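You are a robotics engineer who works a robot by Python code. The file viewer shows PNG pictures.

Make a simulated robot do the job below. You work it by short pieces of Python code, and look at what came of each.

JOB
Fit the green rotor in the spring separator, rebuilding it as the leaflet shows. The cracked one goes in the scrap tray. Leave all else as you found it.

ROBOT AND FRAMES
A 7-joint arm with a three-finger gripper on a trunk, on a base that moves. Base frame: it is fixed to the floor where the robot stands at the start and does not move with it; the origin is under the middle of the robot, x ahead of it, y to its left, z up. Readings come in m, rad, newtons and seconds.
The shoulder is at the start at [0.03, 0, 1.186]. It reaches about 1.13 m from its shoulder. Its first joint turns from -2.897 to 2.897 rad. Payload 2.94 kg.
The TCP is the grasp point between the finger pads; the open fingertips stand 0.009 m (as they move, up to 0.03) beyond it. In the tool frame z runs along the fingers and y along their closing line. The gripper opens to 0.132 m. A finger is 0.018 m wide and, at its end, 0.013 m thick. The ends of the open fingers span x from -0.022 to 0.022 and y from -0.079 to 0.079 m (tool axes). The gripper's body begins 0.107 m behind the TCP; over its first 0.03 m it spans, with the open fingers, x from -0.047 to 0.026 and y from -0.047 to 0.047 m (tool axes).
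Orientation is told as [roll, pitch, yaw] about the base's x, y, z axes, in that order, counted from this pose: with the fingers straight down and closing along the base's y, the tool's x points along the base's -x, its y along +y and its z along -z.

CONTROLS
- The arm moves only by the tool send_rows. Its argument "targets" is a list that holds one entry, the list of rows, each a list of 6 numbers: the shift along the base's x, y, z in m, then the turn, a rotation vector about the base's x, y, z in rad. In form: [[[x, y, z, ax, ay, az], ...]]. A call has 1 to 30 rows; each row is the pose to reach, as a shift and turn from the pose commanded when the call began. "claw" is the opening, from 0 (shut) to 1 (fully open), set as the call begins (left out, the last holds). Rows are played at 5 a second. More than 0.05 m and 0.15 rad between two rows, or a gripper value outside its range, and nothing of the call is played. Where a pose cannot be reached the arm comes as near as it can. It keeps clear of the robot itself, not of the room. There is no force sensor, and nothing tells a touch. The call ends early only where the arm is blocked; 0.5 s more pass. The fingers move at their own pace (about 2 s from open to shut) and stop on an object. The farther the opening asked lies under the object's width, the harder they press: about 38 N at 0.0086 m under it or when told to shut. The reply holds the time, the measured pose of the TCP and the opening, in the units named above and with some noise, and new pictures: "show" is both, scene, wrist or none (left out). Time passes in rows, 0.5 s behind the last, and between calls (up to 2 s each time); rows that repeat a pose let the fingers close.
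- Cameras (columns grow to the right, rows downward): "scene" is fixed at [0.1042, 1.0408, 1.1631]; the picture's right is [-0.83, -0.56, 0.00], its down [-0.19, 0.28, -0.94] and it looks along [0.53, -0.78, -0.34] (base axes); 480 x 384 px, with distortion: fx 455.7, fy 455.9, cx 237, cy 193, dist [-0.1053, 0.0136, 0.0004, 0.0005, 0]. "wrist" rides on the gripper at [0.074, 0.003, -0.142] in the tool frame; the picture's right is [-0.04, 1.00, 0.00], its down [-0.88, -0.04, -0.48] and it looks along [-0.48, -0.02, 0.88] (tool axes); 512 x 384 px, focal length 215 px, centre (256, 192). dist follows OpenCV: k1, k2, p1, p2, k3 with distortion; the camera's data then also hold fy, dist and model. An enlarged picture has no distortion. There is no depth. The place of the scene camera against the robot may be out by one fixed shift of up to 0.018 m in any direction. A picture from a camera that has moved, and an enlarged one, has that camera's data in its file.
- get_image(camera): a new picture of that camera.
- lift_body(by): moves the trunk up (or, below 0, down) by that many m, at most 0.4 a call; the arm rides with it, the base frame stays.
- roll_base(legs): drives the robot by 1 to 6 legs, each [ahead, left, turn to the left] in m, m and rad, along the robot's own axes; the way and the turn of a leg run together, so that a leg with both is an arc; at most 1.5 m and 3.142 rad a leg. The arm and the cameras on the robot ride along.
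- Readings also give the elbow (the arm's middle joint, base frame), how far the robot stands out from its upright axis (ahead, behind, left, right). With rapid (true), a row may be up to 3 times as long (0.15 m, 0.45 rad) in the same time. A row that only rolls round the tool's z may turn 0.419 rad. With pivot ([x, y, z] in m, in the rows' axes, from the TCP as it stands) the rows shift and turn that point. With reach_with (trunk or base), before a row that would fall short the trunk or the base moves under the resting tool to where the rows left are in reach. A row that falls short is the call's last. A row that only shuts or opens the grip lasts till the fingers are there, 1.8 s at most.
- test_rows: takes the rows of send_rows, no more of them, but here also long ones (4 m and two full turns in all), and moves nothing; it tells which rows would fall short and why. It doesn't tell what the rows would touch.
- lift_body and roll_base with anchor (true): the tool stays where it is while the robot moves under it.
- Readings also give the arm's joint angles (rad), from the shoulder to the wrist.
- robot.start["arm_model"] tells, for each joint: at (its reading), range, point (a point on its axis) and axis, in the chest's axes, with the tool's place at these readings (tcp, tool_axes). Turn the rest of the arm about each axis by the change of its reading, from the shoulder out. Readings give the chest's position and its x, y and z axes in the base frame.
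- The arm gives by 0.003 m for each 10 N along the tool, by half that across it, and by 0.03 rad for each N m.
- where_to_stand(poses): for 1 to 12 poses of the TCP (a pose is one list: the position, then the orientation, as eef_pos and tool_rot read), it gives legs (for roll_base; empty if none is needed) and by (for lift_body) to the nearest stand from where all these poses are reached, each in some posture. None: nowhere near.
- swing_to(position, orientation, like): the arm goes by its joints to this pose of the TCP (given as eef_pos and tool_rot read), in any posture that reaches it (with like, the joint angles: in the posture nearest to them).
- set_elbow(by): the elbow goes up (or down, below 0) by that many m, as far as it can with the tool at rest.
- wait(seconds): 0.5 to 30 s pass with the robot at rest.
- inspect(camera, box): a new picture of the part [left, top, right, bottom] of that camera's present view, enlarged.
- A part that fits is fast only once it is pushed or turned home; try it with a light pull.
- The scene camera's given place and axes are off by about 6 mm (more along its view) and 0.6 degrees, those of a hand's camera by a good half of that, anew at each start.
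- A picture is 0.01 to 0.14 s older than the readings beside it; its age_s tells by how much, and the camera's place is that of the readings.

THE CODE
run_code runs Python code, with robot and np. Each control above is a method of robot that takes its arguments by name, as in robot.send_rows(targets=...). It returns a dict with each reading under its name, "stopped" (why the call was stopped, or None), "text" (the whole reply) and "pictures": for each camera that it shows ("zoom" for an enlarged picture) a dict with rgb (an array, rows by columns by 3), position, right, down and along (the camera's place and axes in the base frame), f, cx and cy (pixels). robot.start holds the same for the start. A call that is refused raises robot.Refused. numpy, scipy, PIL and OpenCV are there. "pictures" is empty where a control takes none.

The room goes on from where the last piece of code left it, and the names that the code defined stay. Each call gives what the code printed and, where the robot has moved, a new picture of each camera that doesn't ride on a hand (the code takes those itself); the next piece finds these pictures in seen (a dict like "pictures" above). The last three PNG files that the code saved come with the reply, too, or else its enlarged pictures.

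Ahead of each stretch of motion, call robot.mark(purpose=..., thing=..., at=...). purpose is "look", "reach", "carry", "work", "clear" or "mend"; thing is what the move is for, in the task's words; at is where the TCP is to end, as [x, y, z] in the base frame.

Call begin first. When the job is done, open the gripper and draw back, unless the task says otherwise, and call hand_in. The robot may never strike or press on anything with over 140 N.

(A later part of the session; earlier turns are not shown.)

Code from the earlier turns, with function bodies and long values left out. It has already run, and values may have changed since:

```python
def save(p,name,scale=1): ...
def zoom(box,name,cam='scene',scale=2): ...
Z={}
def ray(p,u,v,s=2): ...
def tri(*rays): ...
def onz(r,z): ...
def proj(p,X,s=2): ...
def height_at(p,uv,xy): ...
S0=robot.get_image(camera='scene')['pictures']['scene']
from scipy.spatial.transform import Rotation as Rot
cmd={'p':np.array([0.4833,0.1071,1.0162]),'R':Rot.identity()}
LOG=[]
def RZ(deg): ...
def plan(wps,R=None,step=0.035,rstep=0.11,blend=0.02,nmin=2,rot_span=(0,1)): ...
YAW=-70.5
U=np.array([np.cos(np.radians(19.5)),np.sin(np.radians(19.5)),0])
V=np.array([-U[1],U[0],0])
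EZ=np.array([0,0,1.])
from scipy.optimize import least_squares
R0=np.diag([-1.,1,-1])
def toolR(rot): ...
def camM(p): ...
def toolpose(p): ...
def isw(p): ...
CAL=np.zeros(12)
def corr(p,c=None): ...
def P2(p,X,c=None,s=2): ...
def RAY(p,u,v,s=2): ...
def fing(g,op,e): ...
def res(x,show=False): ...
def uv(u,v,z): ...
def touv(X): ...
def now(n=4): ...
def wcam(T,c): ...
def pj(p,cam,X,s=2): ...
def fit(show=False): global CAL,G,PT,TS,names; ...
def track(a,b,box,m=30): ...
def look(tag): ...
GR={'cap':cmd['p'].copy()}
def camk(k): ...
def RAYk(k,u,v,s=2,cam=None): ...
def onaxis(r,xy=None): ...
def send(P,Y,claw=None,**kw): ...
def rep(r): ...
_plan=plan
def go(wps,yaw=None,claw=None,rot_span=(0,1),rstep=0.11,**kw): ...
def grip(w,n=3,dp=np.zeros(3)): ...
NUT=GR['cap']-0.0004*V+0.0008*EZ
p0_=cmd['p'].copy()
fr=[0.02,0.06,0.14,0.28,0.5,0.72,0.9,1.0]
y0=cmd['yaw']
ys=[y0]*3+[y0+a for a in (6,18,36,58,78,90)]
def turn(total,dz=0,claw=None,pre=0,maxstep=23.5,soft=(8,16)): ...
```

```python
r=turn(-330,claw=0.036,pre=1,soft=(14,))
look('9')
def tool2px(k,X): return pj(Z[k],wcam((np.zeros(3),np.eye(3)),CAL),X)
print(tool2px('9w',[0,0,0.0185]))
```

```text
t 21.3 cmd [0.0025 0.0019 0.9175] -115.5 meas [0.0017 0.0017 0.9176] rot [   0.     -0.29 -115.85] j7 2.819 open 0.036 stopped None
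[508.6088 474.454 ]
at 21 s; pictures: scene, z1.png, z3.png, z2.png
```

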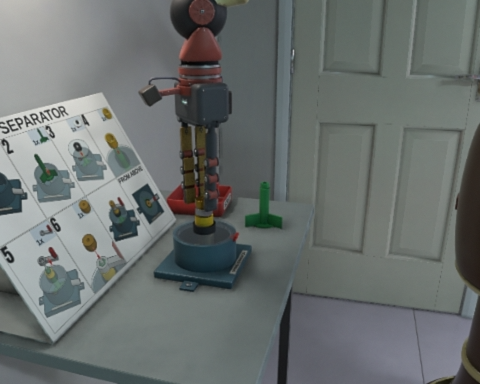

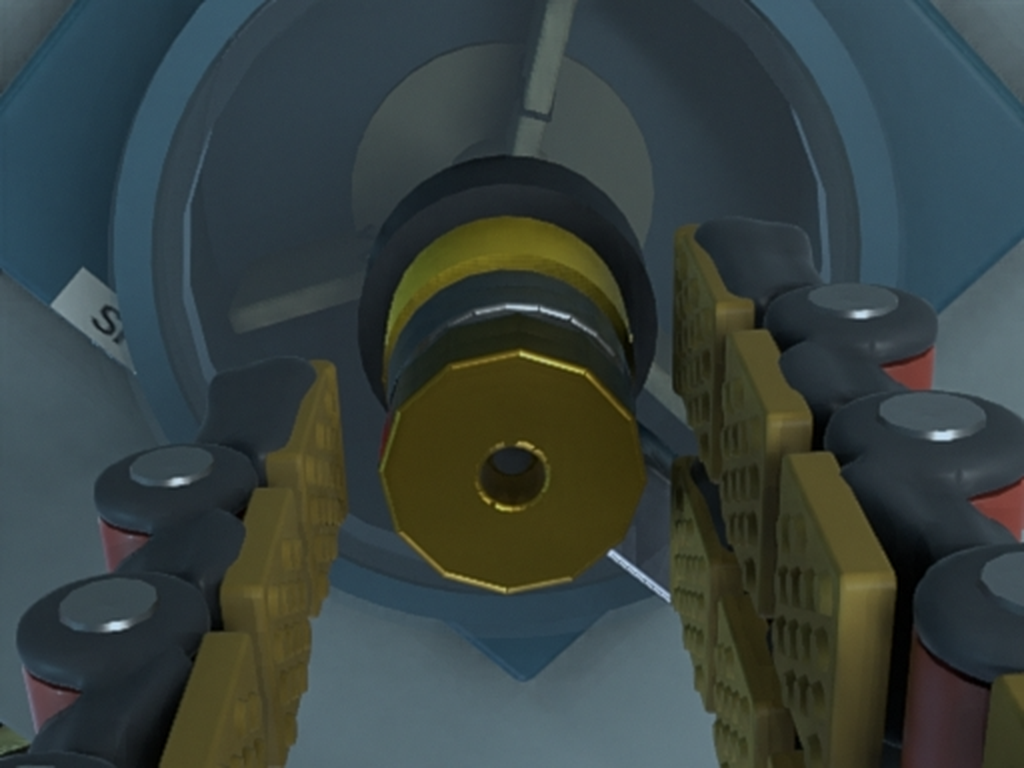

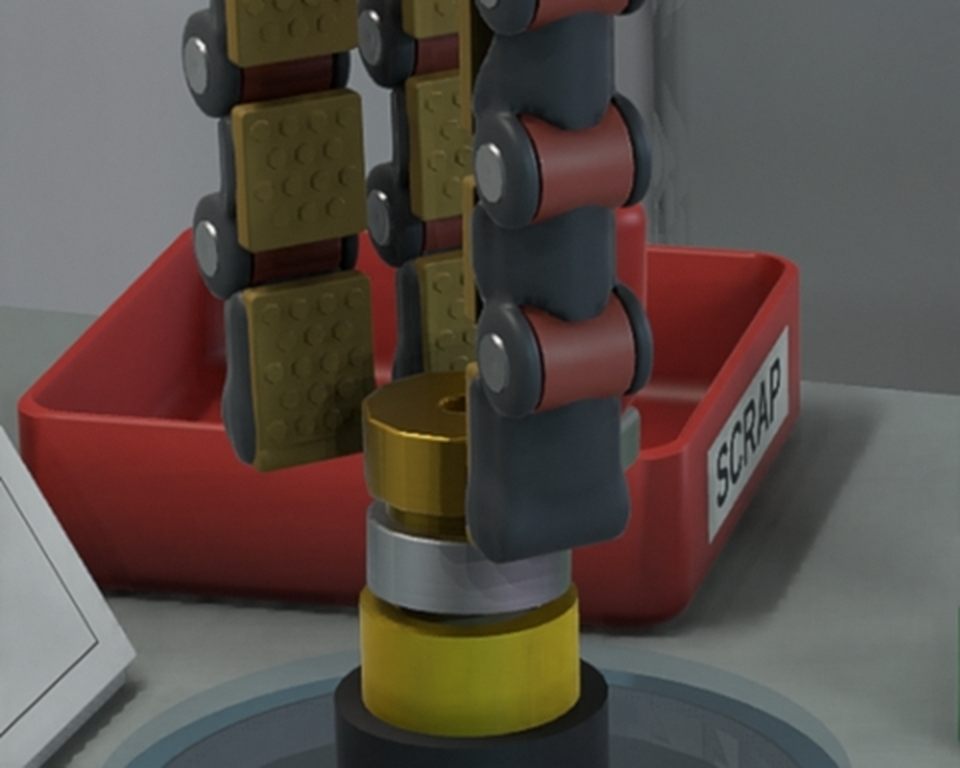

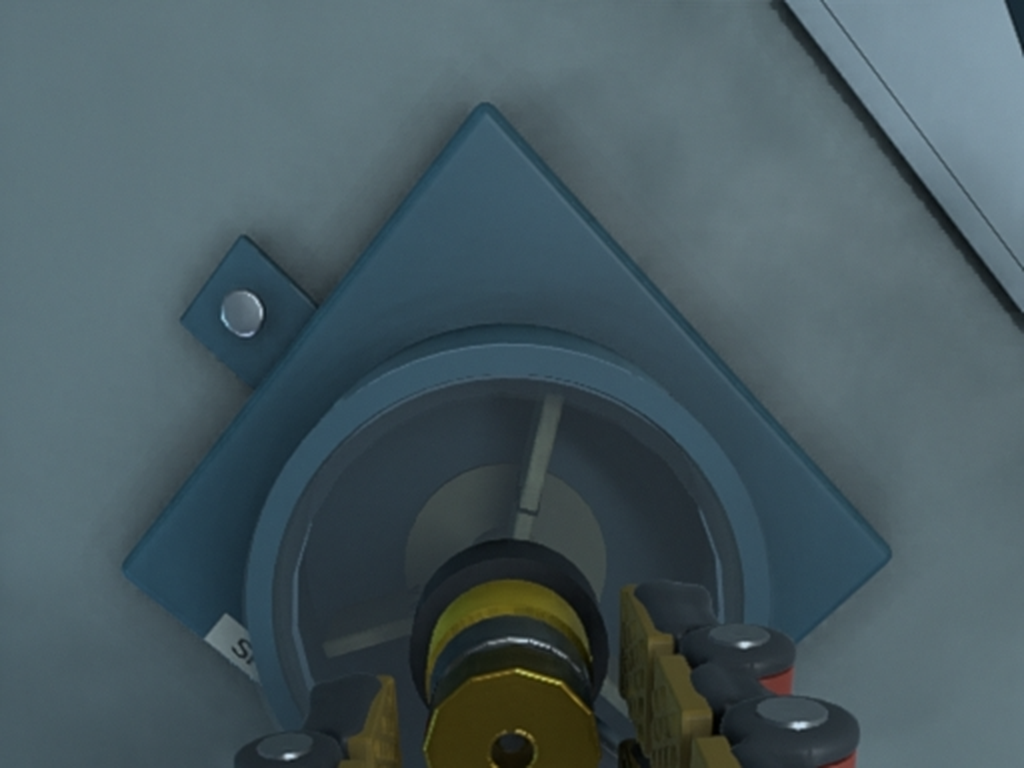

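```python
r=turn(330,dz=0.003,claw=0.012,pre=1)
def look2(tag):
    Z[tag+'w']=zoom([200,115,320,215],'z1.png','wrist')
    Z[tag+'s']=zoom([165,165,245,229],'z3.png')
look2('10')
```

```text
t 25.9 cmd [0.0025 0.0019 0.9205] 214.5 meas [0.0024 0.001  0.9187] rot [   0.      0.17 -145.47] j7 -2.948 open 0.0264 stopped None
at 26 s; pictures: scene, z1.png, z3.png
```

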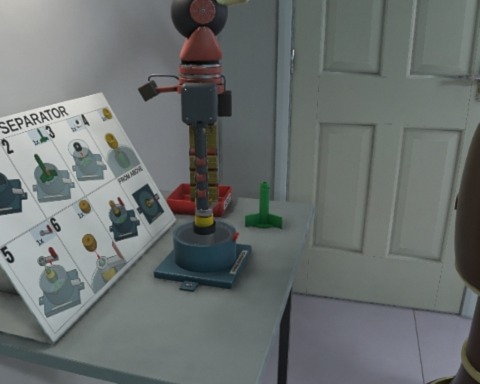

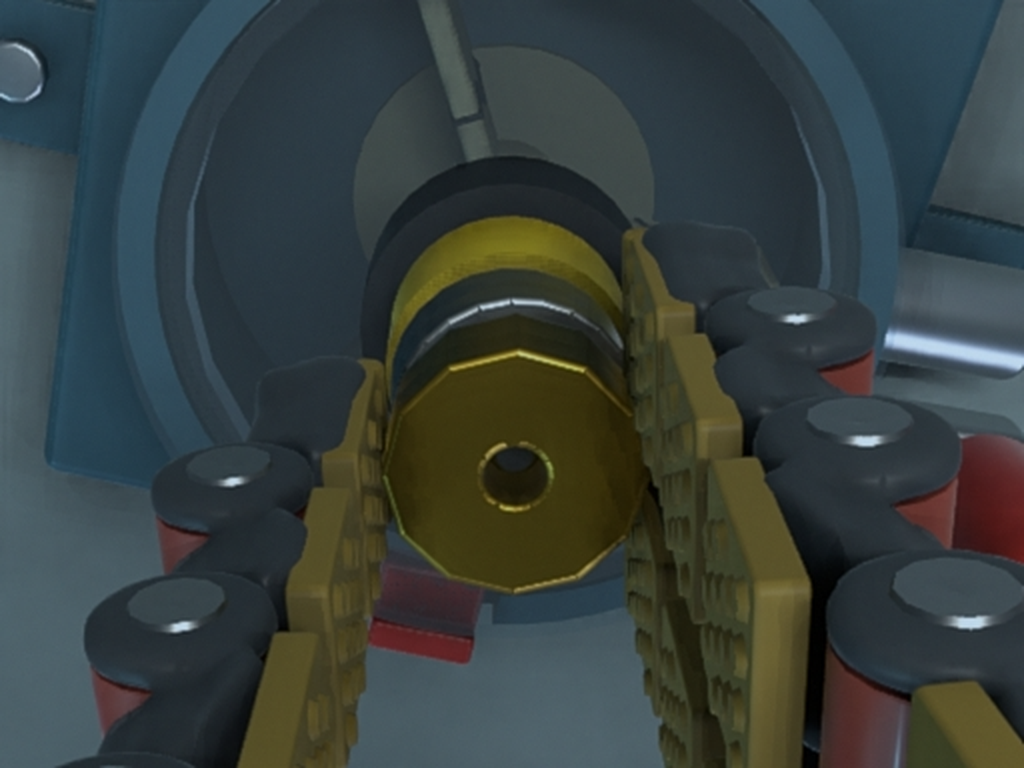

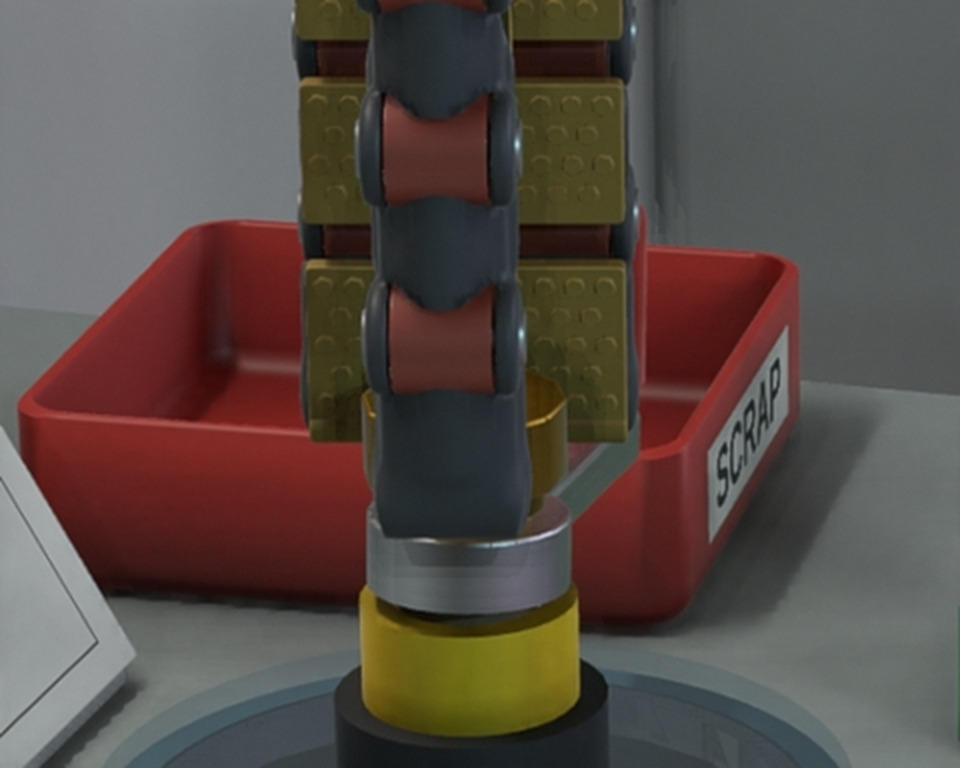

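```python
def snap(box,cam='scene'): return robot.inspect(camera=cam,box=box)['pictures']['zoom']
BS=[165,165,245,229]
print(track(Z['8s'],Z['10s'],(274,192,286,215),m=14))
prev=Z['10s']; strokes=2
def cycle():
    global prev,strokes
    r=turn(-330,dz=-0.0021,claw=0.036,pre=1,soft=(14,))
    if r['stopped']: return 'stop'
    r=turn(330,dz=0.003,claw=0.012,pre=1); strokes+=1
    z=snap(BS); d,q=track(prev,z,(272,192-int(3.3*(strokes-3)),286,222-int(3.3*(strokes-3))),m=16); prev=z
    rise=-d[1]*0.29; print('stroke',strokes,'rise mm',round(rise,2),'q',q,'lag mm',(cmd['p'][2]-r['eef_pos'][2])*1000)
    if r['stopped'] or not(0.5<rise<1.5) or q<0.7: return 'stop'
for i in range(2):
    if cycle(): break
look2('11')
```

```text
(array([-0.1075, -3.1869]), np.float32(0.95292443))
t 30.2 cmd [0.0025 0.0019 0.9184] -115.5 meas [0.0017 0.0007 0.9192] rot [  -0.17   -0.17 -115.91] j7 2.815 open 0.0363 stopped None
t 34.9 cmd [0.0025 0.0019 0.9214] 214.5 meas [0.0014 0.0009 0.9209] rot [   0.      0.23 -145.24] j7 -2.951 open 0.0259 stopped None
stroke 3 rise mm 0.93 q 0.9655654 lag mm 0.5300889645016849
t 39.3 cmd [0.0025 0.0019 0.9193] -115.5 meas [ 0.0002 -0.0002  0.9208] rot [  -0.29    0.   -115.39] j7 2.805 open 0.0361 stopped None
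t 43.7 cmd [0.0025 0.0019 0.9223] 214.5 meas [0.0002 0.0016 0.9216] rot [   0.06    0.   -145.36] j7 -2.948 open 0.0256 stopped None
stroke 4 rise mm 0.79 q 0.91735214 lag mm 0.7300889645017739
at 44 s; pictures: scene, z1.png, z3.png
```

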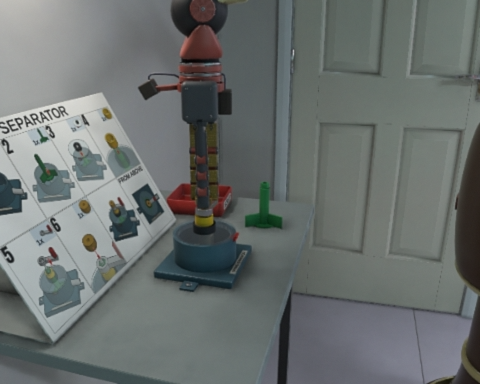

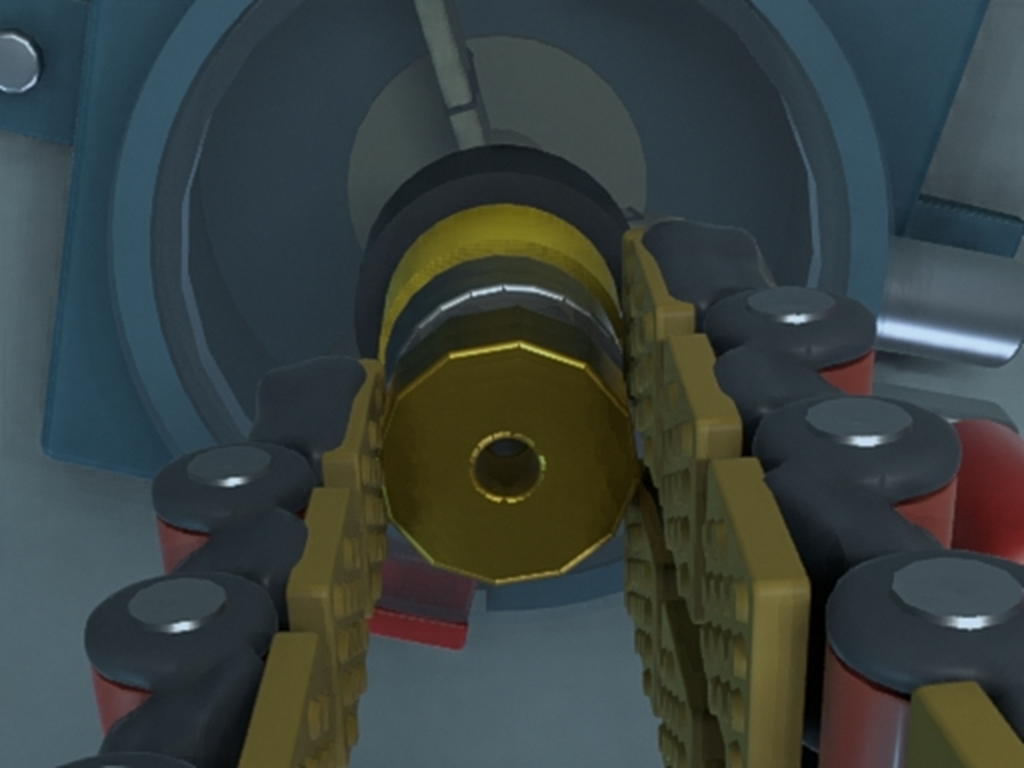

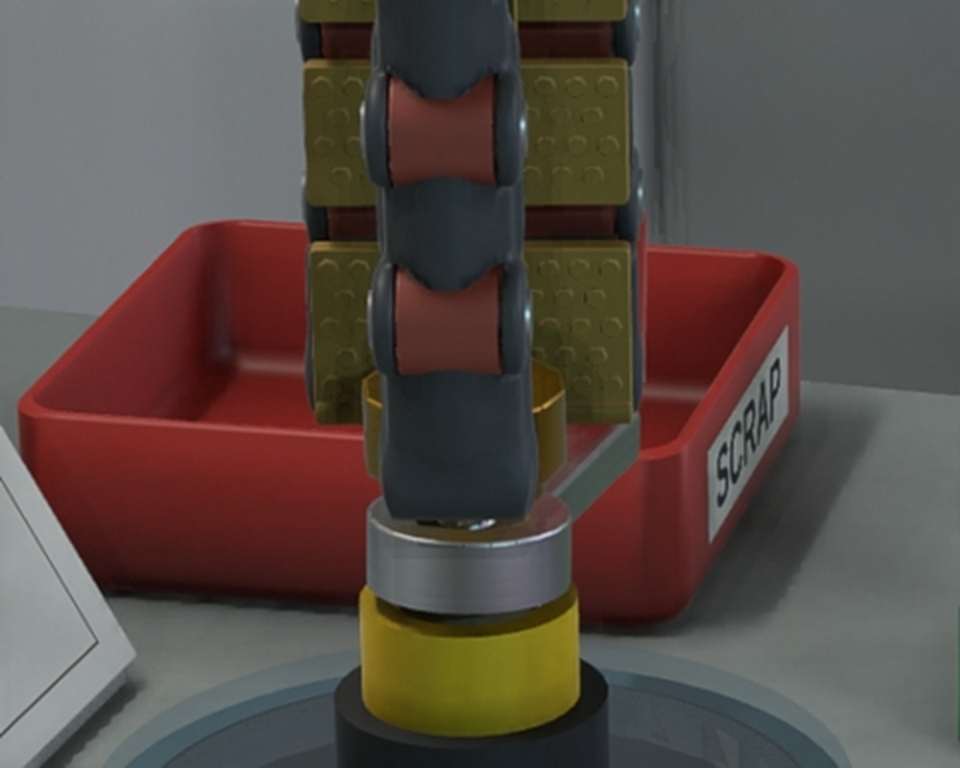

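```python
for i in range(3):
    if cycle(): break
look2('12')
```

```text
t 48.0 cmd [0.0025 0.0019 0.9202] -115.5 meas [0.0022 0.0018 0.9209] rot [  -0.06   -0.06 -115.45] j7 2.808 open 0.0358 stopped None
t 52.9 cmd [0.0025 0.0019 0.9232] 214.5 meas [ 0.0014 -0.0001  0.9244] rot [   0.17    0.   -145.36] j7 -2.95 open 0.0261 stopped None
stroke 5 rise mm 3.74 q 0.9561229 lag mm -1.169911035498239
at 53 s; pictures: scene, z1.png, z3.png
```

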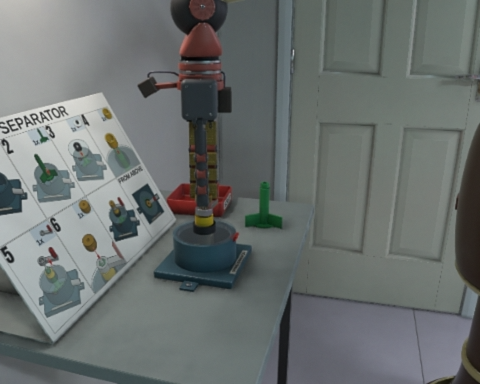

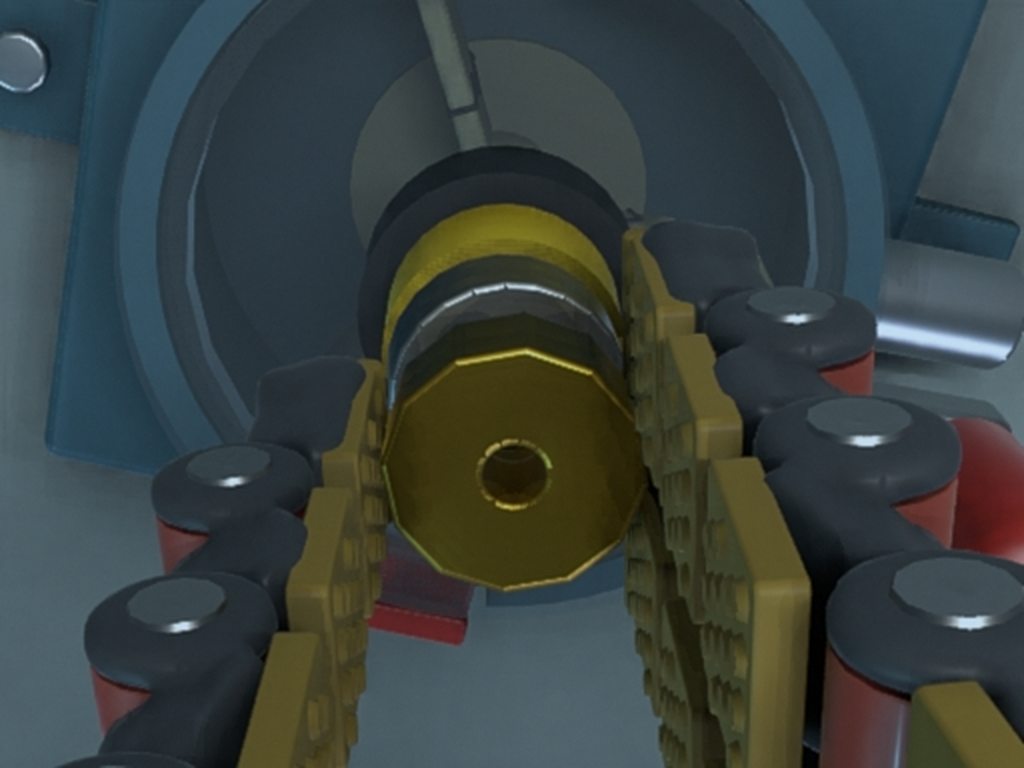

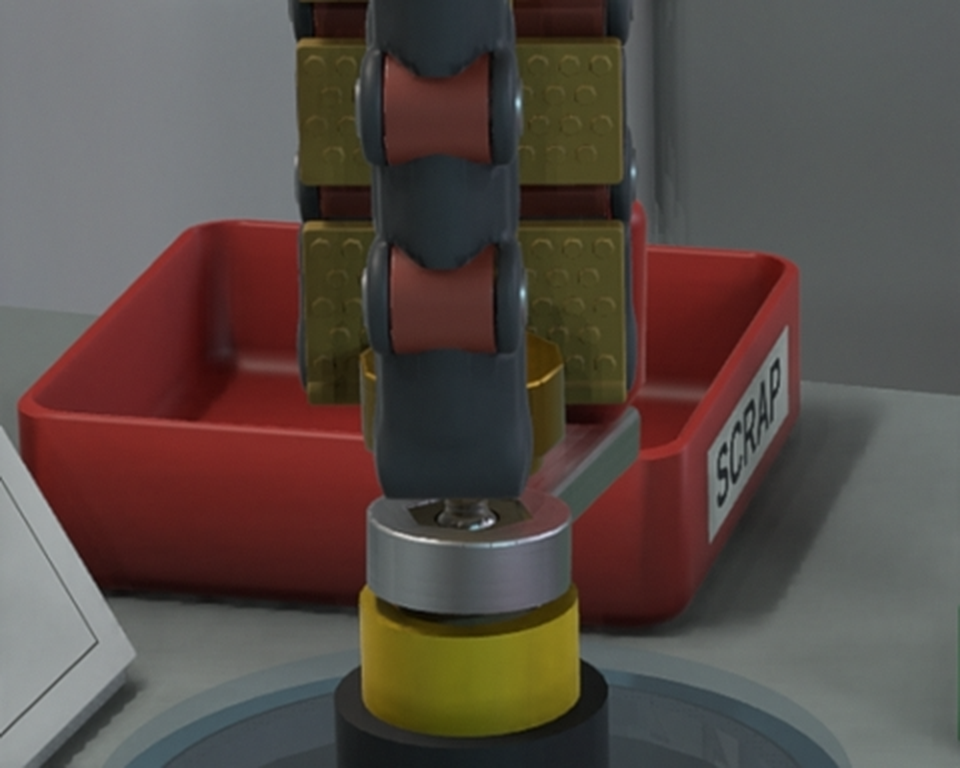

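```python
ZT=0.7808
DC=0.0022*U+0.0016*V-0.0008*EZ   # command = true + DC (near the separator)
NUTFREE=cmd['p'].copy()
def C(u,v,z): return uv(u,v,z)+DC
robot.mark(purpose='carry',thing='brass cap',at=list(uv(-0.10,0.11,0.814)))
r=go([cmd['p']+0.03*EZ,C(-0.10,0.11,0.92),C(-0.10,0.11,0.820)],yaw=74.5,rot_span=(0.1,0.92),rstep=0.125,blend=0.03)
def boxat(X,w=80):
    o,M=corr(S0); d=(np.array(X)-o)@M; x,y=d[0]/d[2],d[1]/d[2]; k=1-0.1053*(x*x+y*y)
    u,v=237+455.7*x*k,193+455.9*y*k; h=w*0.8
    l=int(np.clip(u-w/2,0,480-w));t=int(np.clip(v-h/2,0,384-h)); return [l,t,l+w,t+int(h)]
Z['13s']=zoom(boxat(uv(-0.10,0.11,0.80)),'z1.png')
Z['13t']=zoom(BS,'z2.png')
Z['13w']=zoom([200,115,320,215],'z3.png','wrist')
```

```text
t 58.7 cmd [-0.0978  0.1116  0.8192] 74.5 meas [-0.0996  0.1107  0.8195] rot [-0.17 -0.06 74.6 ] j7 -0.291 open 0.0261 stopped None
at 59 s; pictures: scene, z1.png, z2.png, z3.png
```

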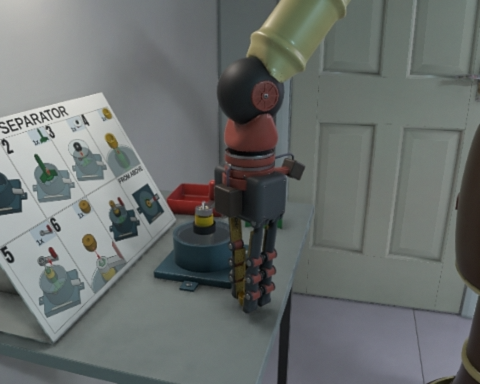

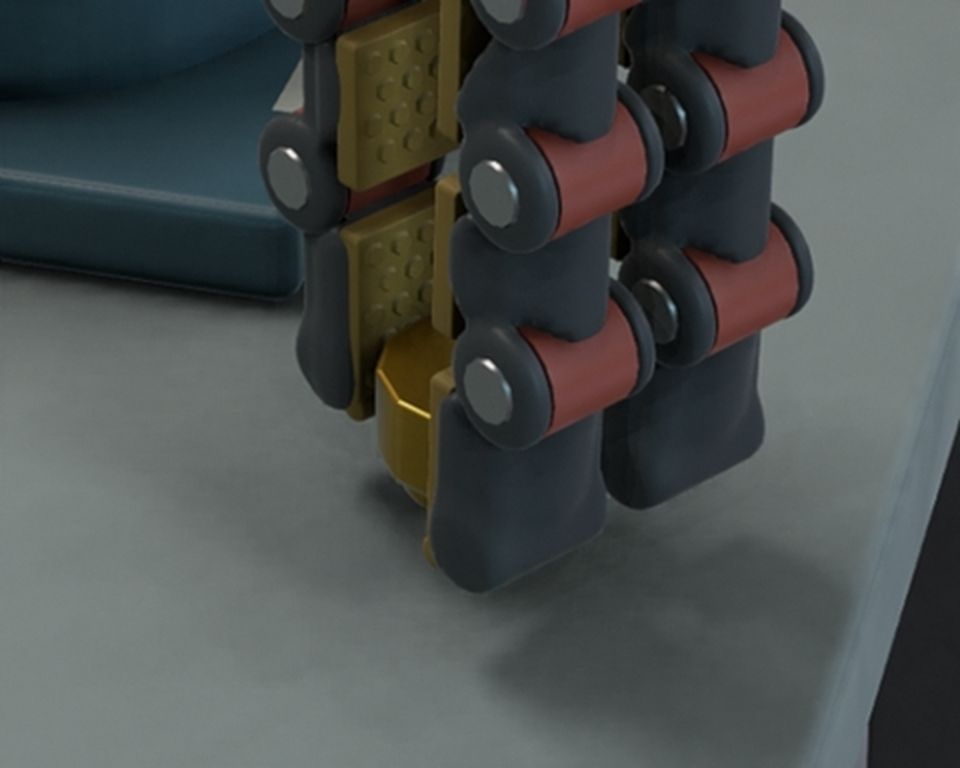

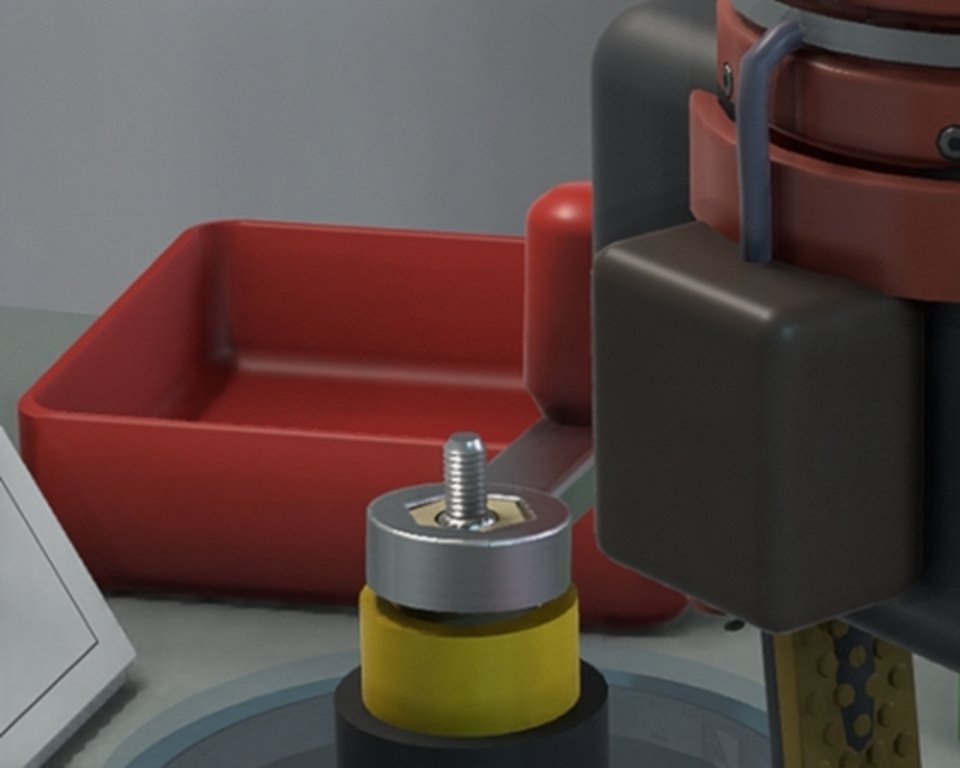

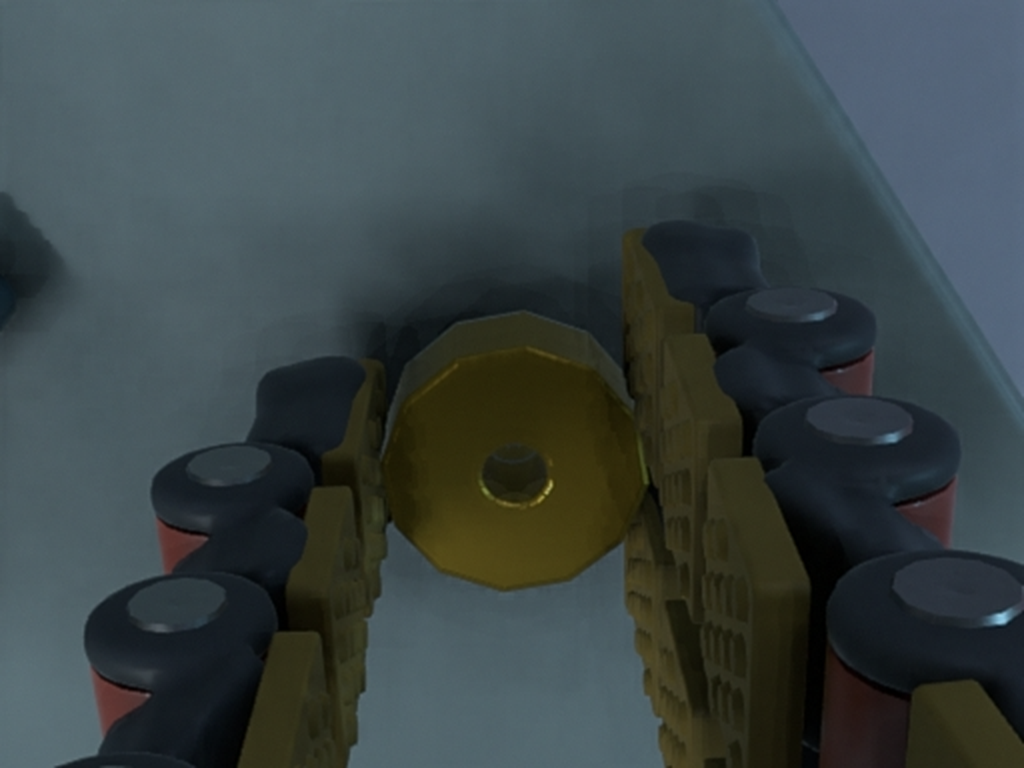

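```python
r=go([C(-0.10,0.11,0.8133)],step=0.004)
PUT={'cap':(cmd['p'].copy(),cmd['yaw'])}
Z['14s']=snap(boxat(uv(-0.10,0.11,0.80))); save(Z['14s'],'z0.png',2)
print(track(Z['13s'],Z['14s'],(225,170,275,220),m=40))
robot.mark(purpose='clear',thing='brass cap',at=list(uv(-0.10,0.11,0.85)))
r=grip(0.044,1)
Z['14w']=snap([200,115,320,215],'wrist')
robot.mark(purpose='reach',thing='crank',at=list(uv(0,0,0.904)))
r=go([C(-0.10,0.11,0.95),C(0,0,0.97),C(0,0,0.935)],yaw=YAW,rot_span=(0.12,0.95),rstep=0.13,blend=0.04)
look('15')
```

```text
t 59.7 cmd [-0.0978  0.1116  0.8125] 74.5 meas [-0.1007  0.1115  0.8138] rot [-0.17  0.11 74.66] j7 -0.29 open 0.0261 stopped None
(array([ 1.3456, 27.0212]), np.float32(0.9701882))
t 60.6 cmd [-0.0978  0.1116  0.8125] 74.5 meas [-0.0998  0.1094  0.8143] rot [-0.17  0.17 74.66] j7 -0.291 open 0.0438 stopped None
t 66.3 cmd [0.0022 0.0016 0.9342] -70.5 meas [ 0.0004 -0.      0.9344] rot [ -0.29  -0.11 -70.47] j7 2.025 open 0.0438 stopped None
at 66 s; pictures: scene, z1.png, z3.png, z2.png
```

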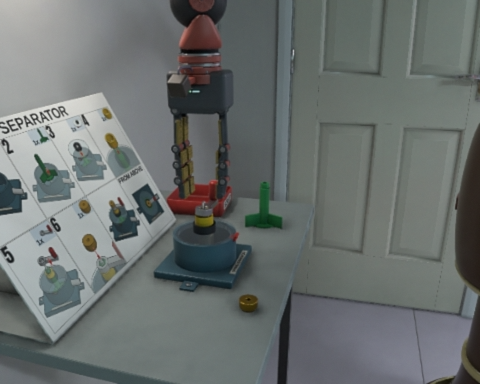

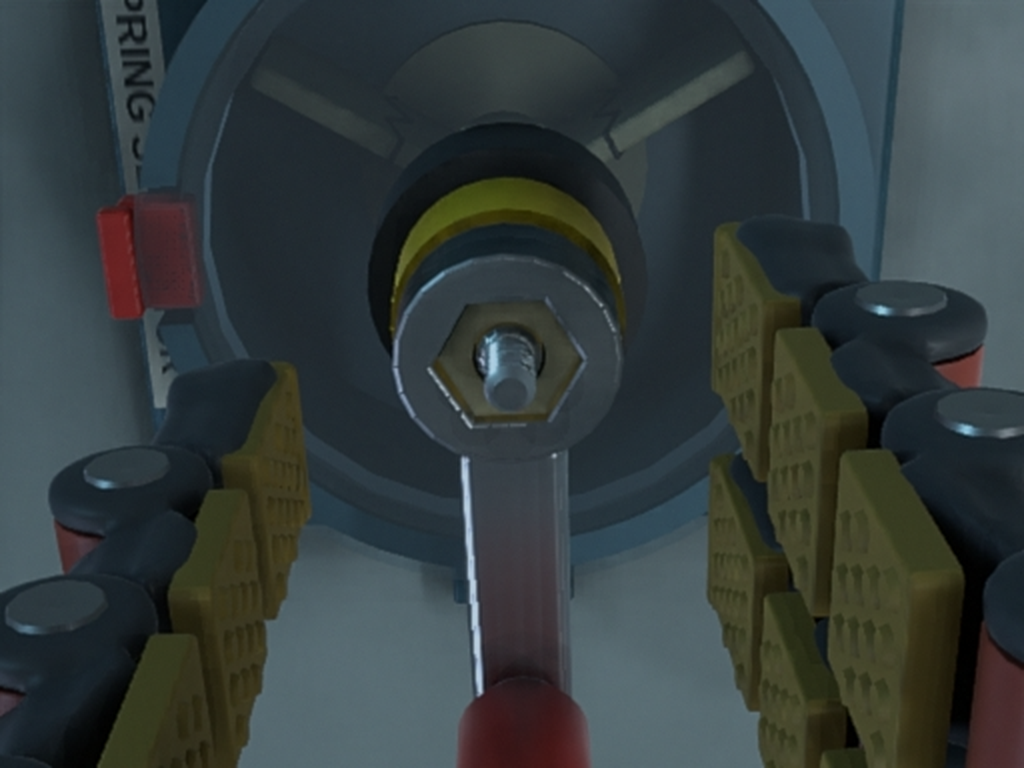

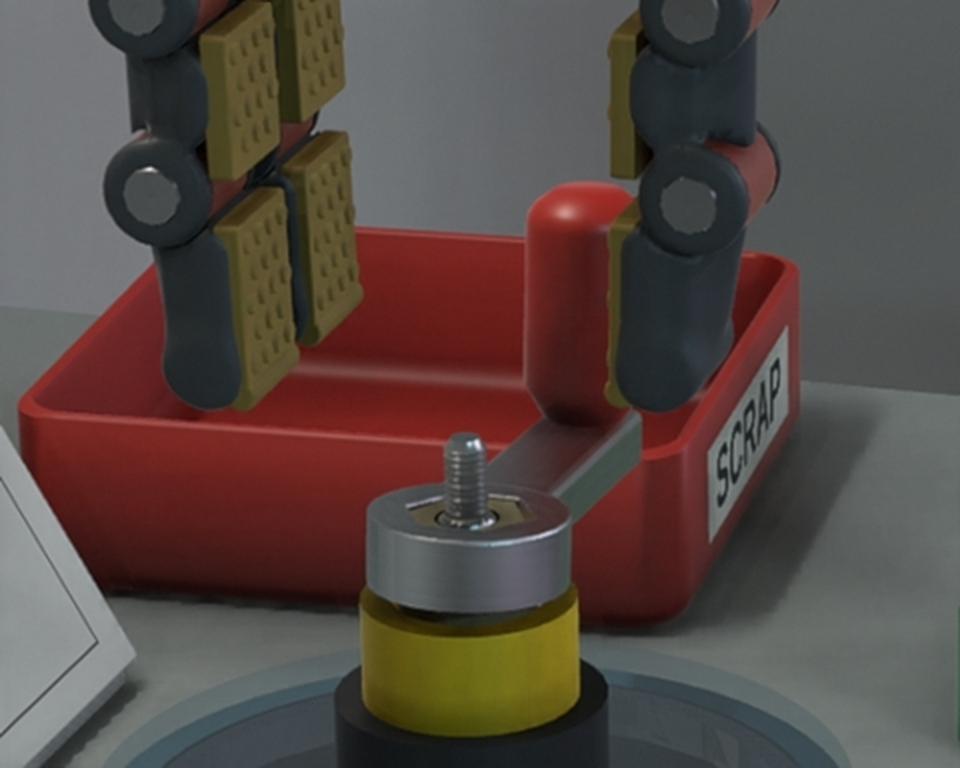

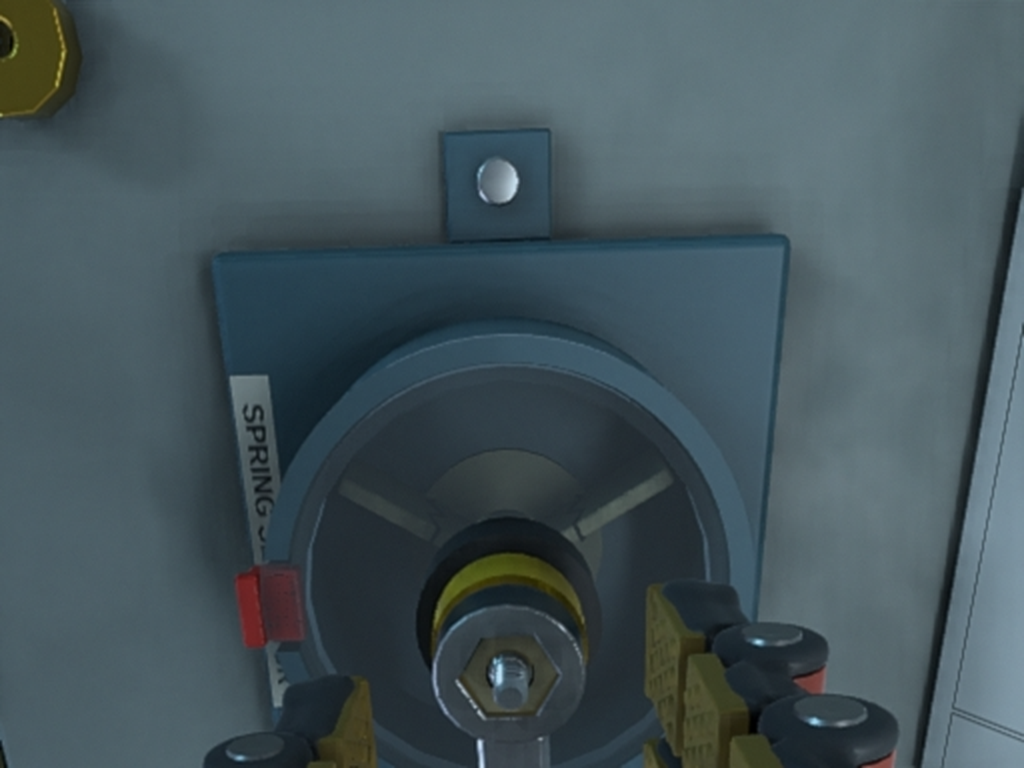

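```python
def ext(op): return 0.0298-0.0208*(max(op-0.034,0)/0.098)**2
def pose_from(r,wobs,sobs,verbose=True):
    p0=cmd['p']-DC; Rr=RZ(cmd['yaw']).as_matrix()@R0; sc=corr(Z['s_b']); op=r['opening']
    def T(x): return p0+x[:3],Rot.from_rotvec(x[3:]).as_matrix()@Rr
    F=fing(G[:6],op,ext(op))
    def res(x):
        t=T(x);cam=wcam(t,CAL);out=[]
        for n,k,u,v in wobs: out+=list((pj(Z[k],cam,PT[n])-[u,v])/1.5)
        for n,k,u,v in sobs: out+=list((pj(Z[k],sc,t[0]+t[1]@np.array(F[n]))-[u,v])/2.5)
        return np.r_[out,x[:3]/0.002,x[3:]/0.003]
    s=least_squares(res,np.zeros(6),x_scale=0.001); t=T(s.x)
    if verbose: print('true uvz',touv(t[0]),'rpy',Rot.from_matrix(t[1]@R0).as_euler('xyz',degrees=True).round(2),'res',s.fun[:-6].round(1))
    return t
t=pose_from(r,[('bolt','15p',498,181),('pFL','15p',218,258),('pBL','15p',785,239),('tab','15w',121,262)],[('nd','15s',152,196),('td','15s',689,204)])
X,e=tri(RAYk('15w',510,392,cam=wcam(t,CAL)),RAYk('15s',464,438)); print('stud',touv(X),e)
X2,e=tri(RAYk('15w',507,360,cam=wcam(t,CAL)),RAYk('15s',468,513)); print('hub top',touv(X2),e)
hexp=[(430,366),(467,304),(546,298),(584,357),(549,421),(470,425)]
H=np.array([touv(onz(RAYk('15w',*h,cam=wcam(t,CAL)),X2[2])) for h in hexp]); c=H.mean(0); print(c,np.linalg.norm(H-c,axis=1),np.degrees(np.arctan2((H-c)[:,1],(H-c)[:,0])))
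```

```text
true uvz [-0.0005 -0.0006  0.935 ] rpy [ -0.18  -0.08 -70.48] res [-0.   0.6 -1.7 -0.2  1.2  0.2 -0.   0.1  0.9 -0.7 -0.2 -0. ]
stud [-0.0001 -0.0002  0.8949] [9.855339248640694e-05, 9.855339248664747e-05]
hub top [-0.0003 -0.0005  0.8839] [0.0001242417712793906, 0.00012424177127941038]
[-0.0004 -0.0009  0.8839] [0.0094 0.0088 0.0092 0.0092 0.0092 0.0093] [-179.7593  120.9608   58.5866    2.0438  -58.4542 -121.7805]
at 66 s; pictures: none, as the robot has not moved
```

```python
PT['stud']=X.copy()
r=go([C(0.0003,0.0002,0.9043)],step=0.012)
Z['16a']=snap([200,115,320,215],'wrist')
r=grip(0.012,1)
GR['crank']=cmd['p'].copy()
look('16')
```

```text
t 67.5 cmd [0.0025 0.0018 0.9035] -70.5 meas [0.0002 0.0015 0.9039] rot [ -0.17  -0.11 -70.36] j7 2.023 open 0.0438 stopped None
t 68.6 cmd [0.0025 0.0018 0.9035] -70.5 meas [0.0002 0.0011 0.9038] rot [ -0.29  -0.11 -70.36] j7 2.021 open 0.0265 stopped None
at 69 s; pictures: scene, z1.png, z3.png, z2.png
```

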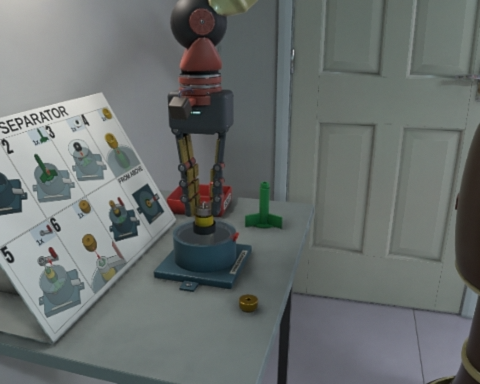

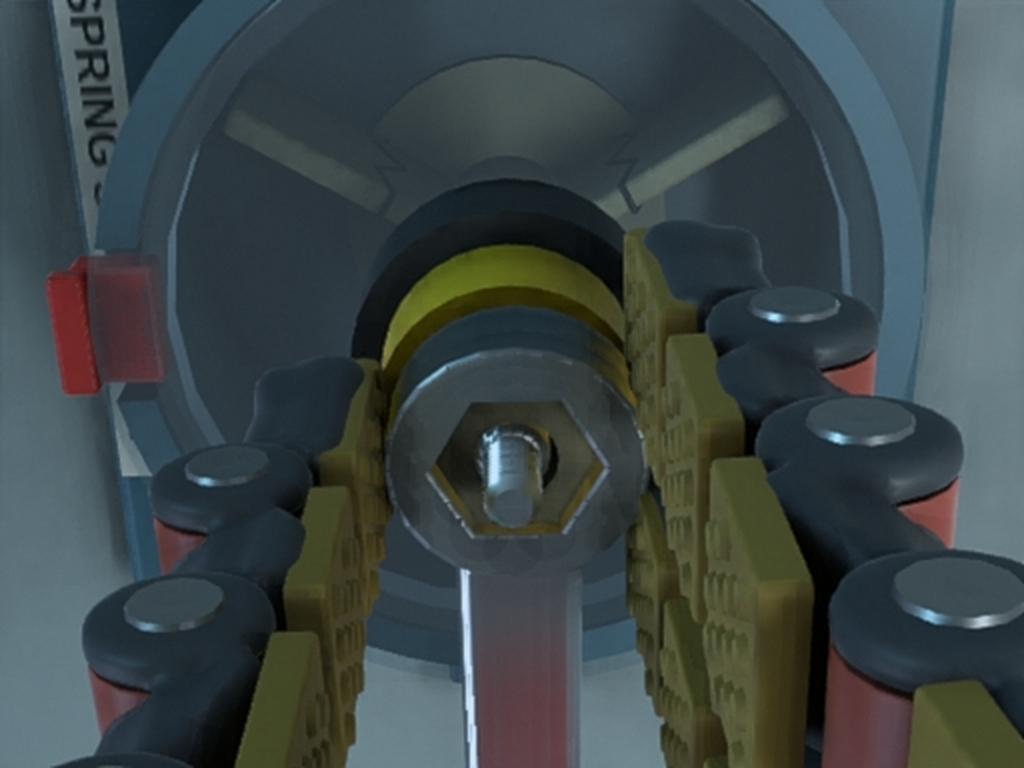

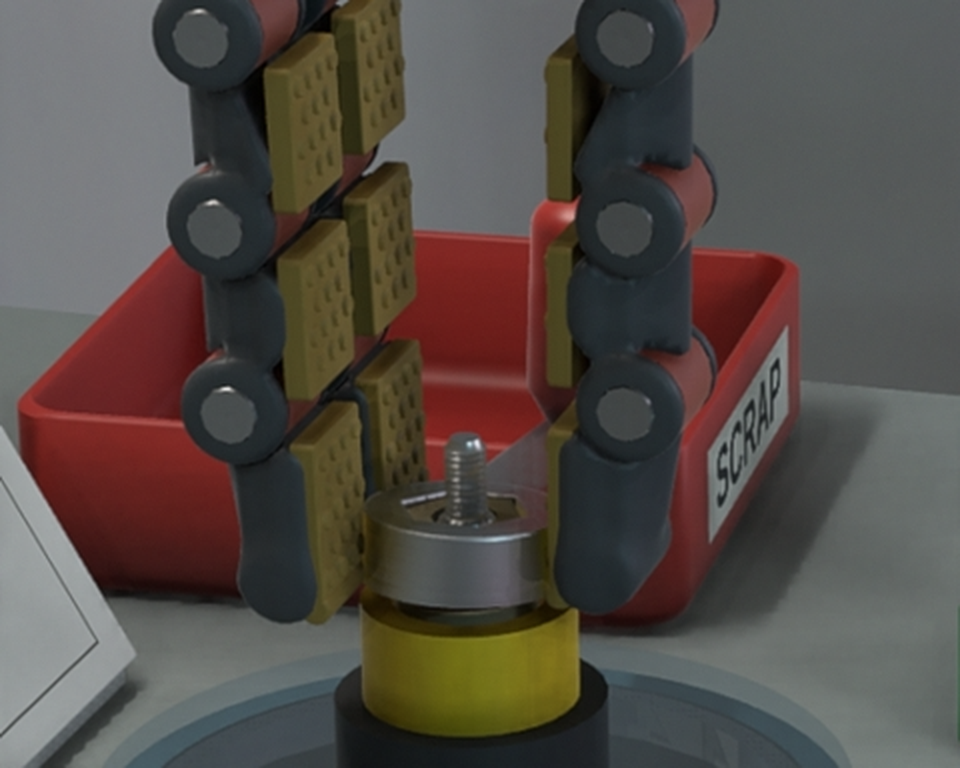

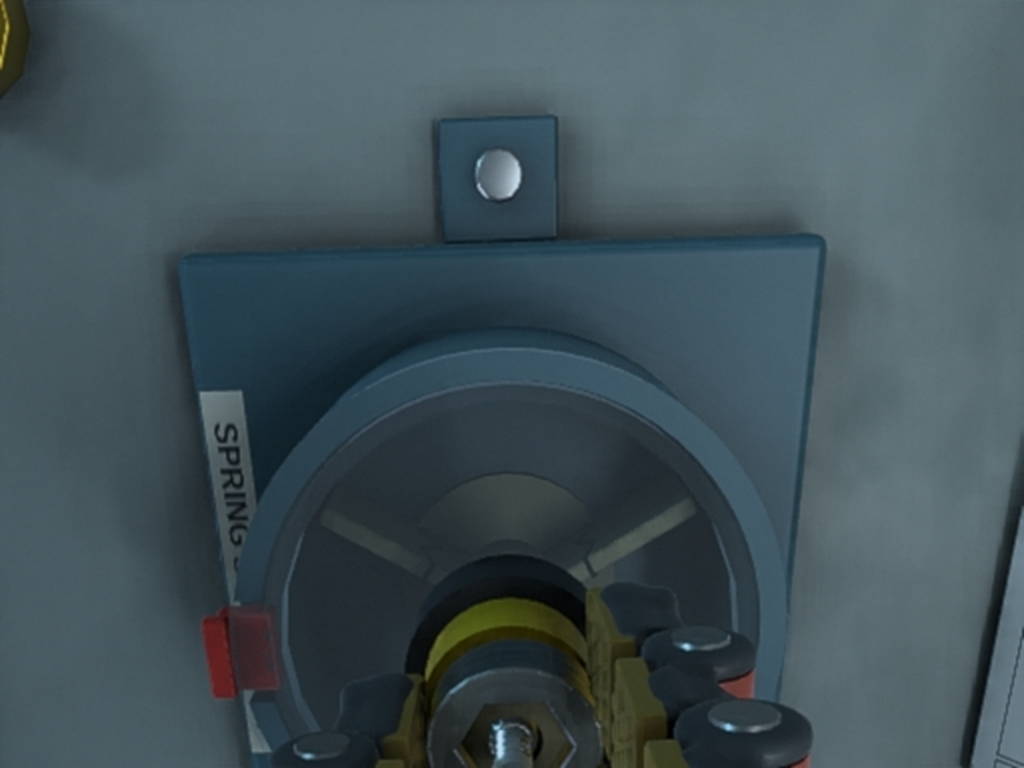

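```python
robot.mark(purpose='carry',thing='crank',at=list(uv(-0.10,0.215,0.812)))
r=go([cmd['p']+0.032*EZ],step=0.008)
look('17')
```

```text
t 70.4 cmd [0.0025 0.0018 0.9355] -70.5 meas [0.0008 0.0007 0.9371] rot [ -0.29  -0.11 -70.36] j7 2.023 open 0.0265 stopped None
at 70 s; pictures: scene, z1.png, z3.png, z2.png
```

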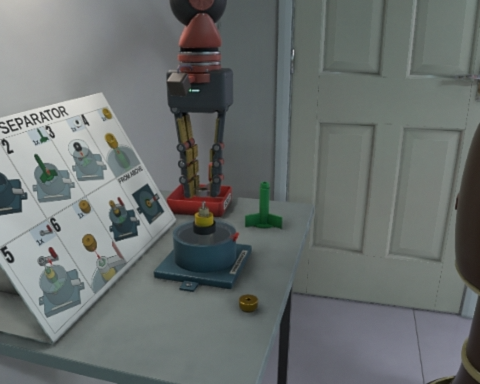

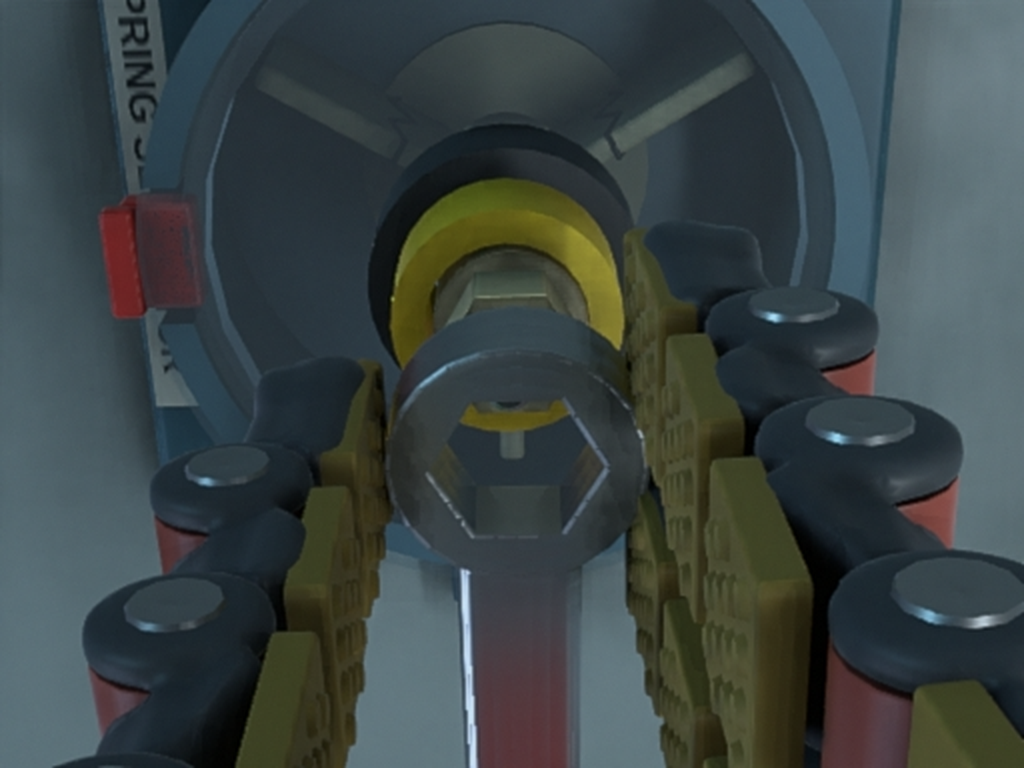

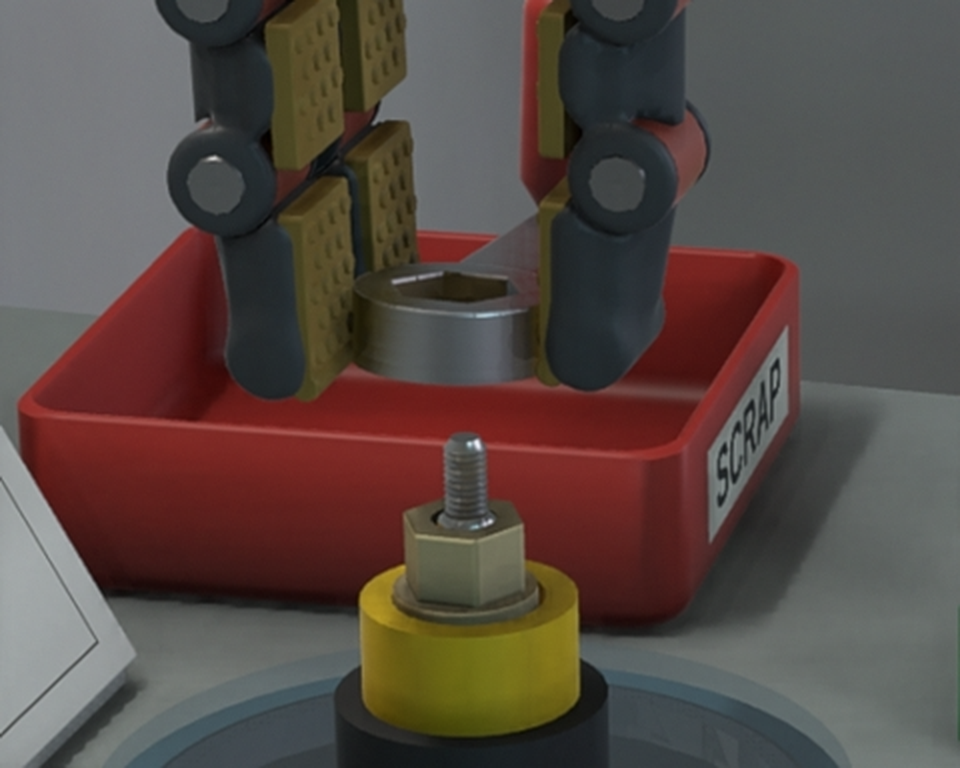

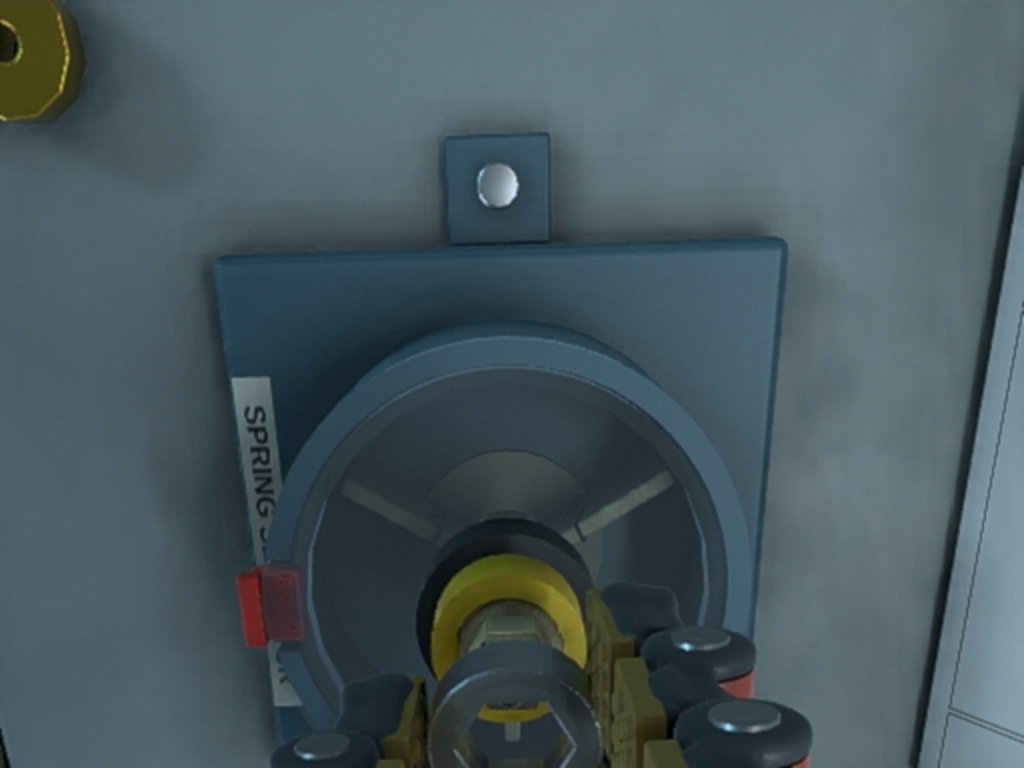

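```python
r=go([C(0,0.0,0.955),C(-0.10,0.21,0.94),C(-0.10,0.21,0.8165)],blend=0.035)
r=go([C(-0.10,0.21,0.8115)],step=0.004)
PUT['crank']=(cmd['p'].copy(),cmd['yaw'])
BK=boxat(uv(-0.10,0.19,0.805),100)
Z['18s']=zoom(BK,'z1.png')
Z['18w']=zoom([200,115,320,215],'z2.png','wrist')
```

```text
t 73.7 cmd [-0.0978  0.2116  0.8157] -70.5 meas [-0.0991  0.2109  0.8167] rot [ -0.29  -0.11 -70.36] j7 2.337 open 0.0265 stopped None
t 74.4 cmd [-0.0978  0.2116  0.8107] -70.5 meas [-0.0998  0.2092  0.8112] rot [ -0.4   -0.23 -70.42] j7 2.339 open 0.0265 stopped None
at 74 s; pictures: scene, z1.png, z2.png
```

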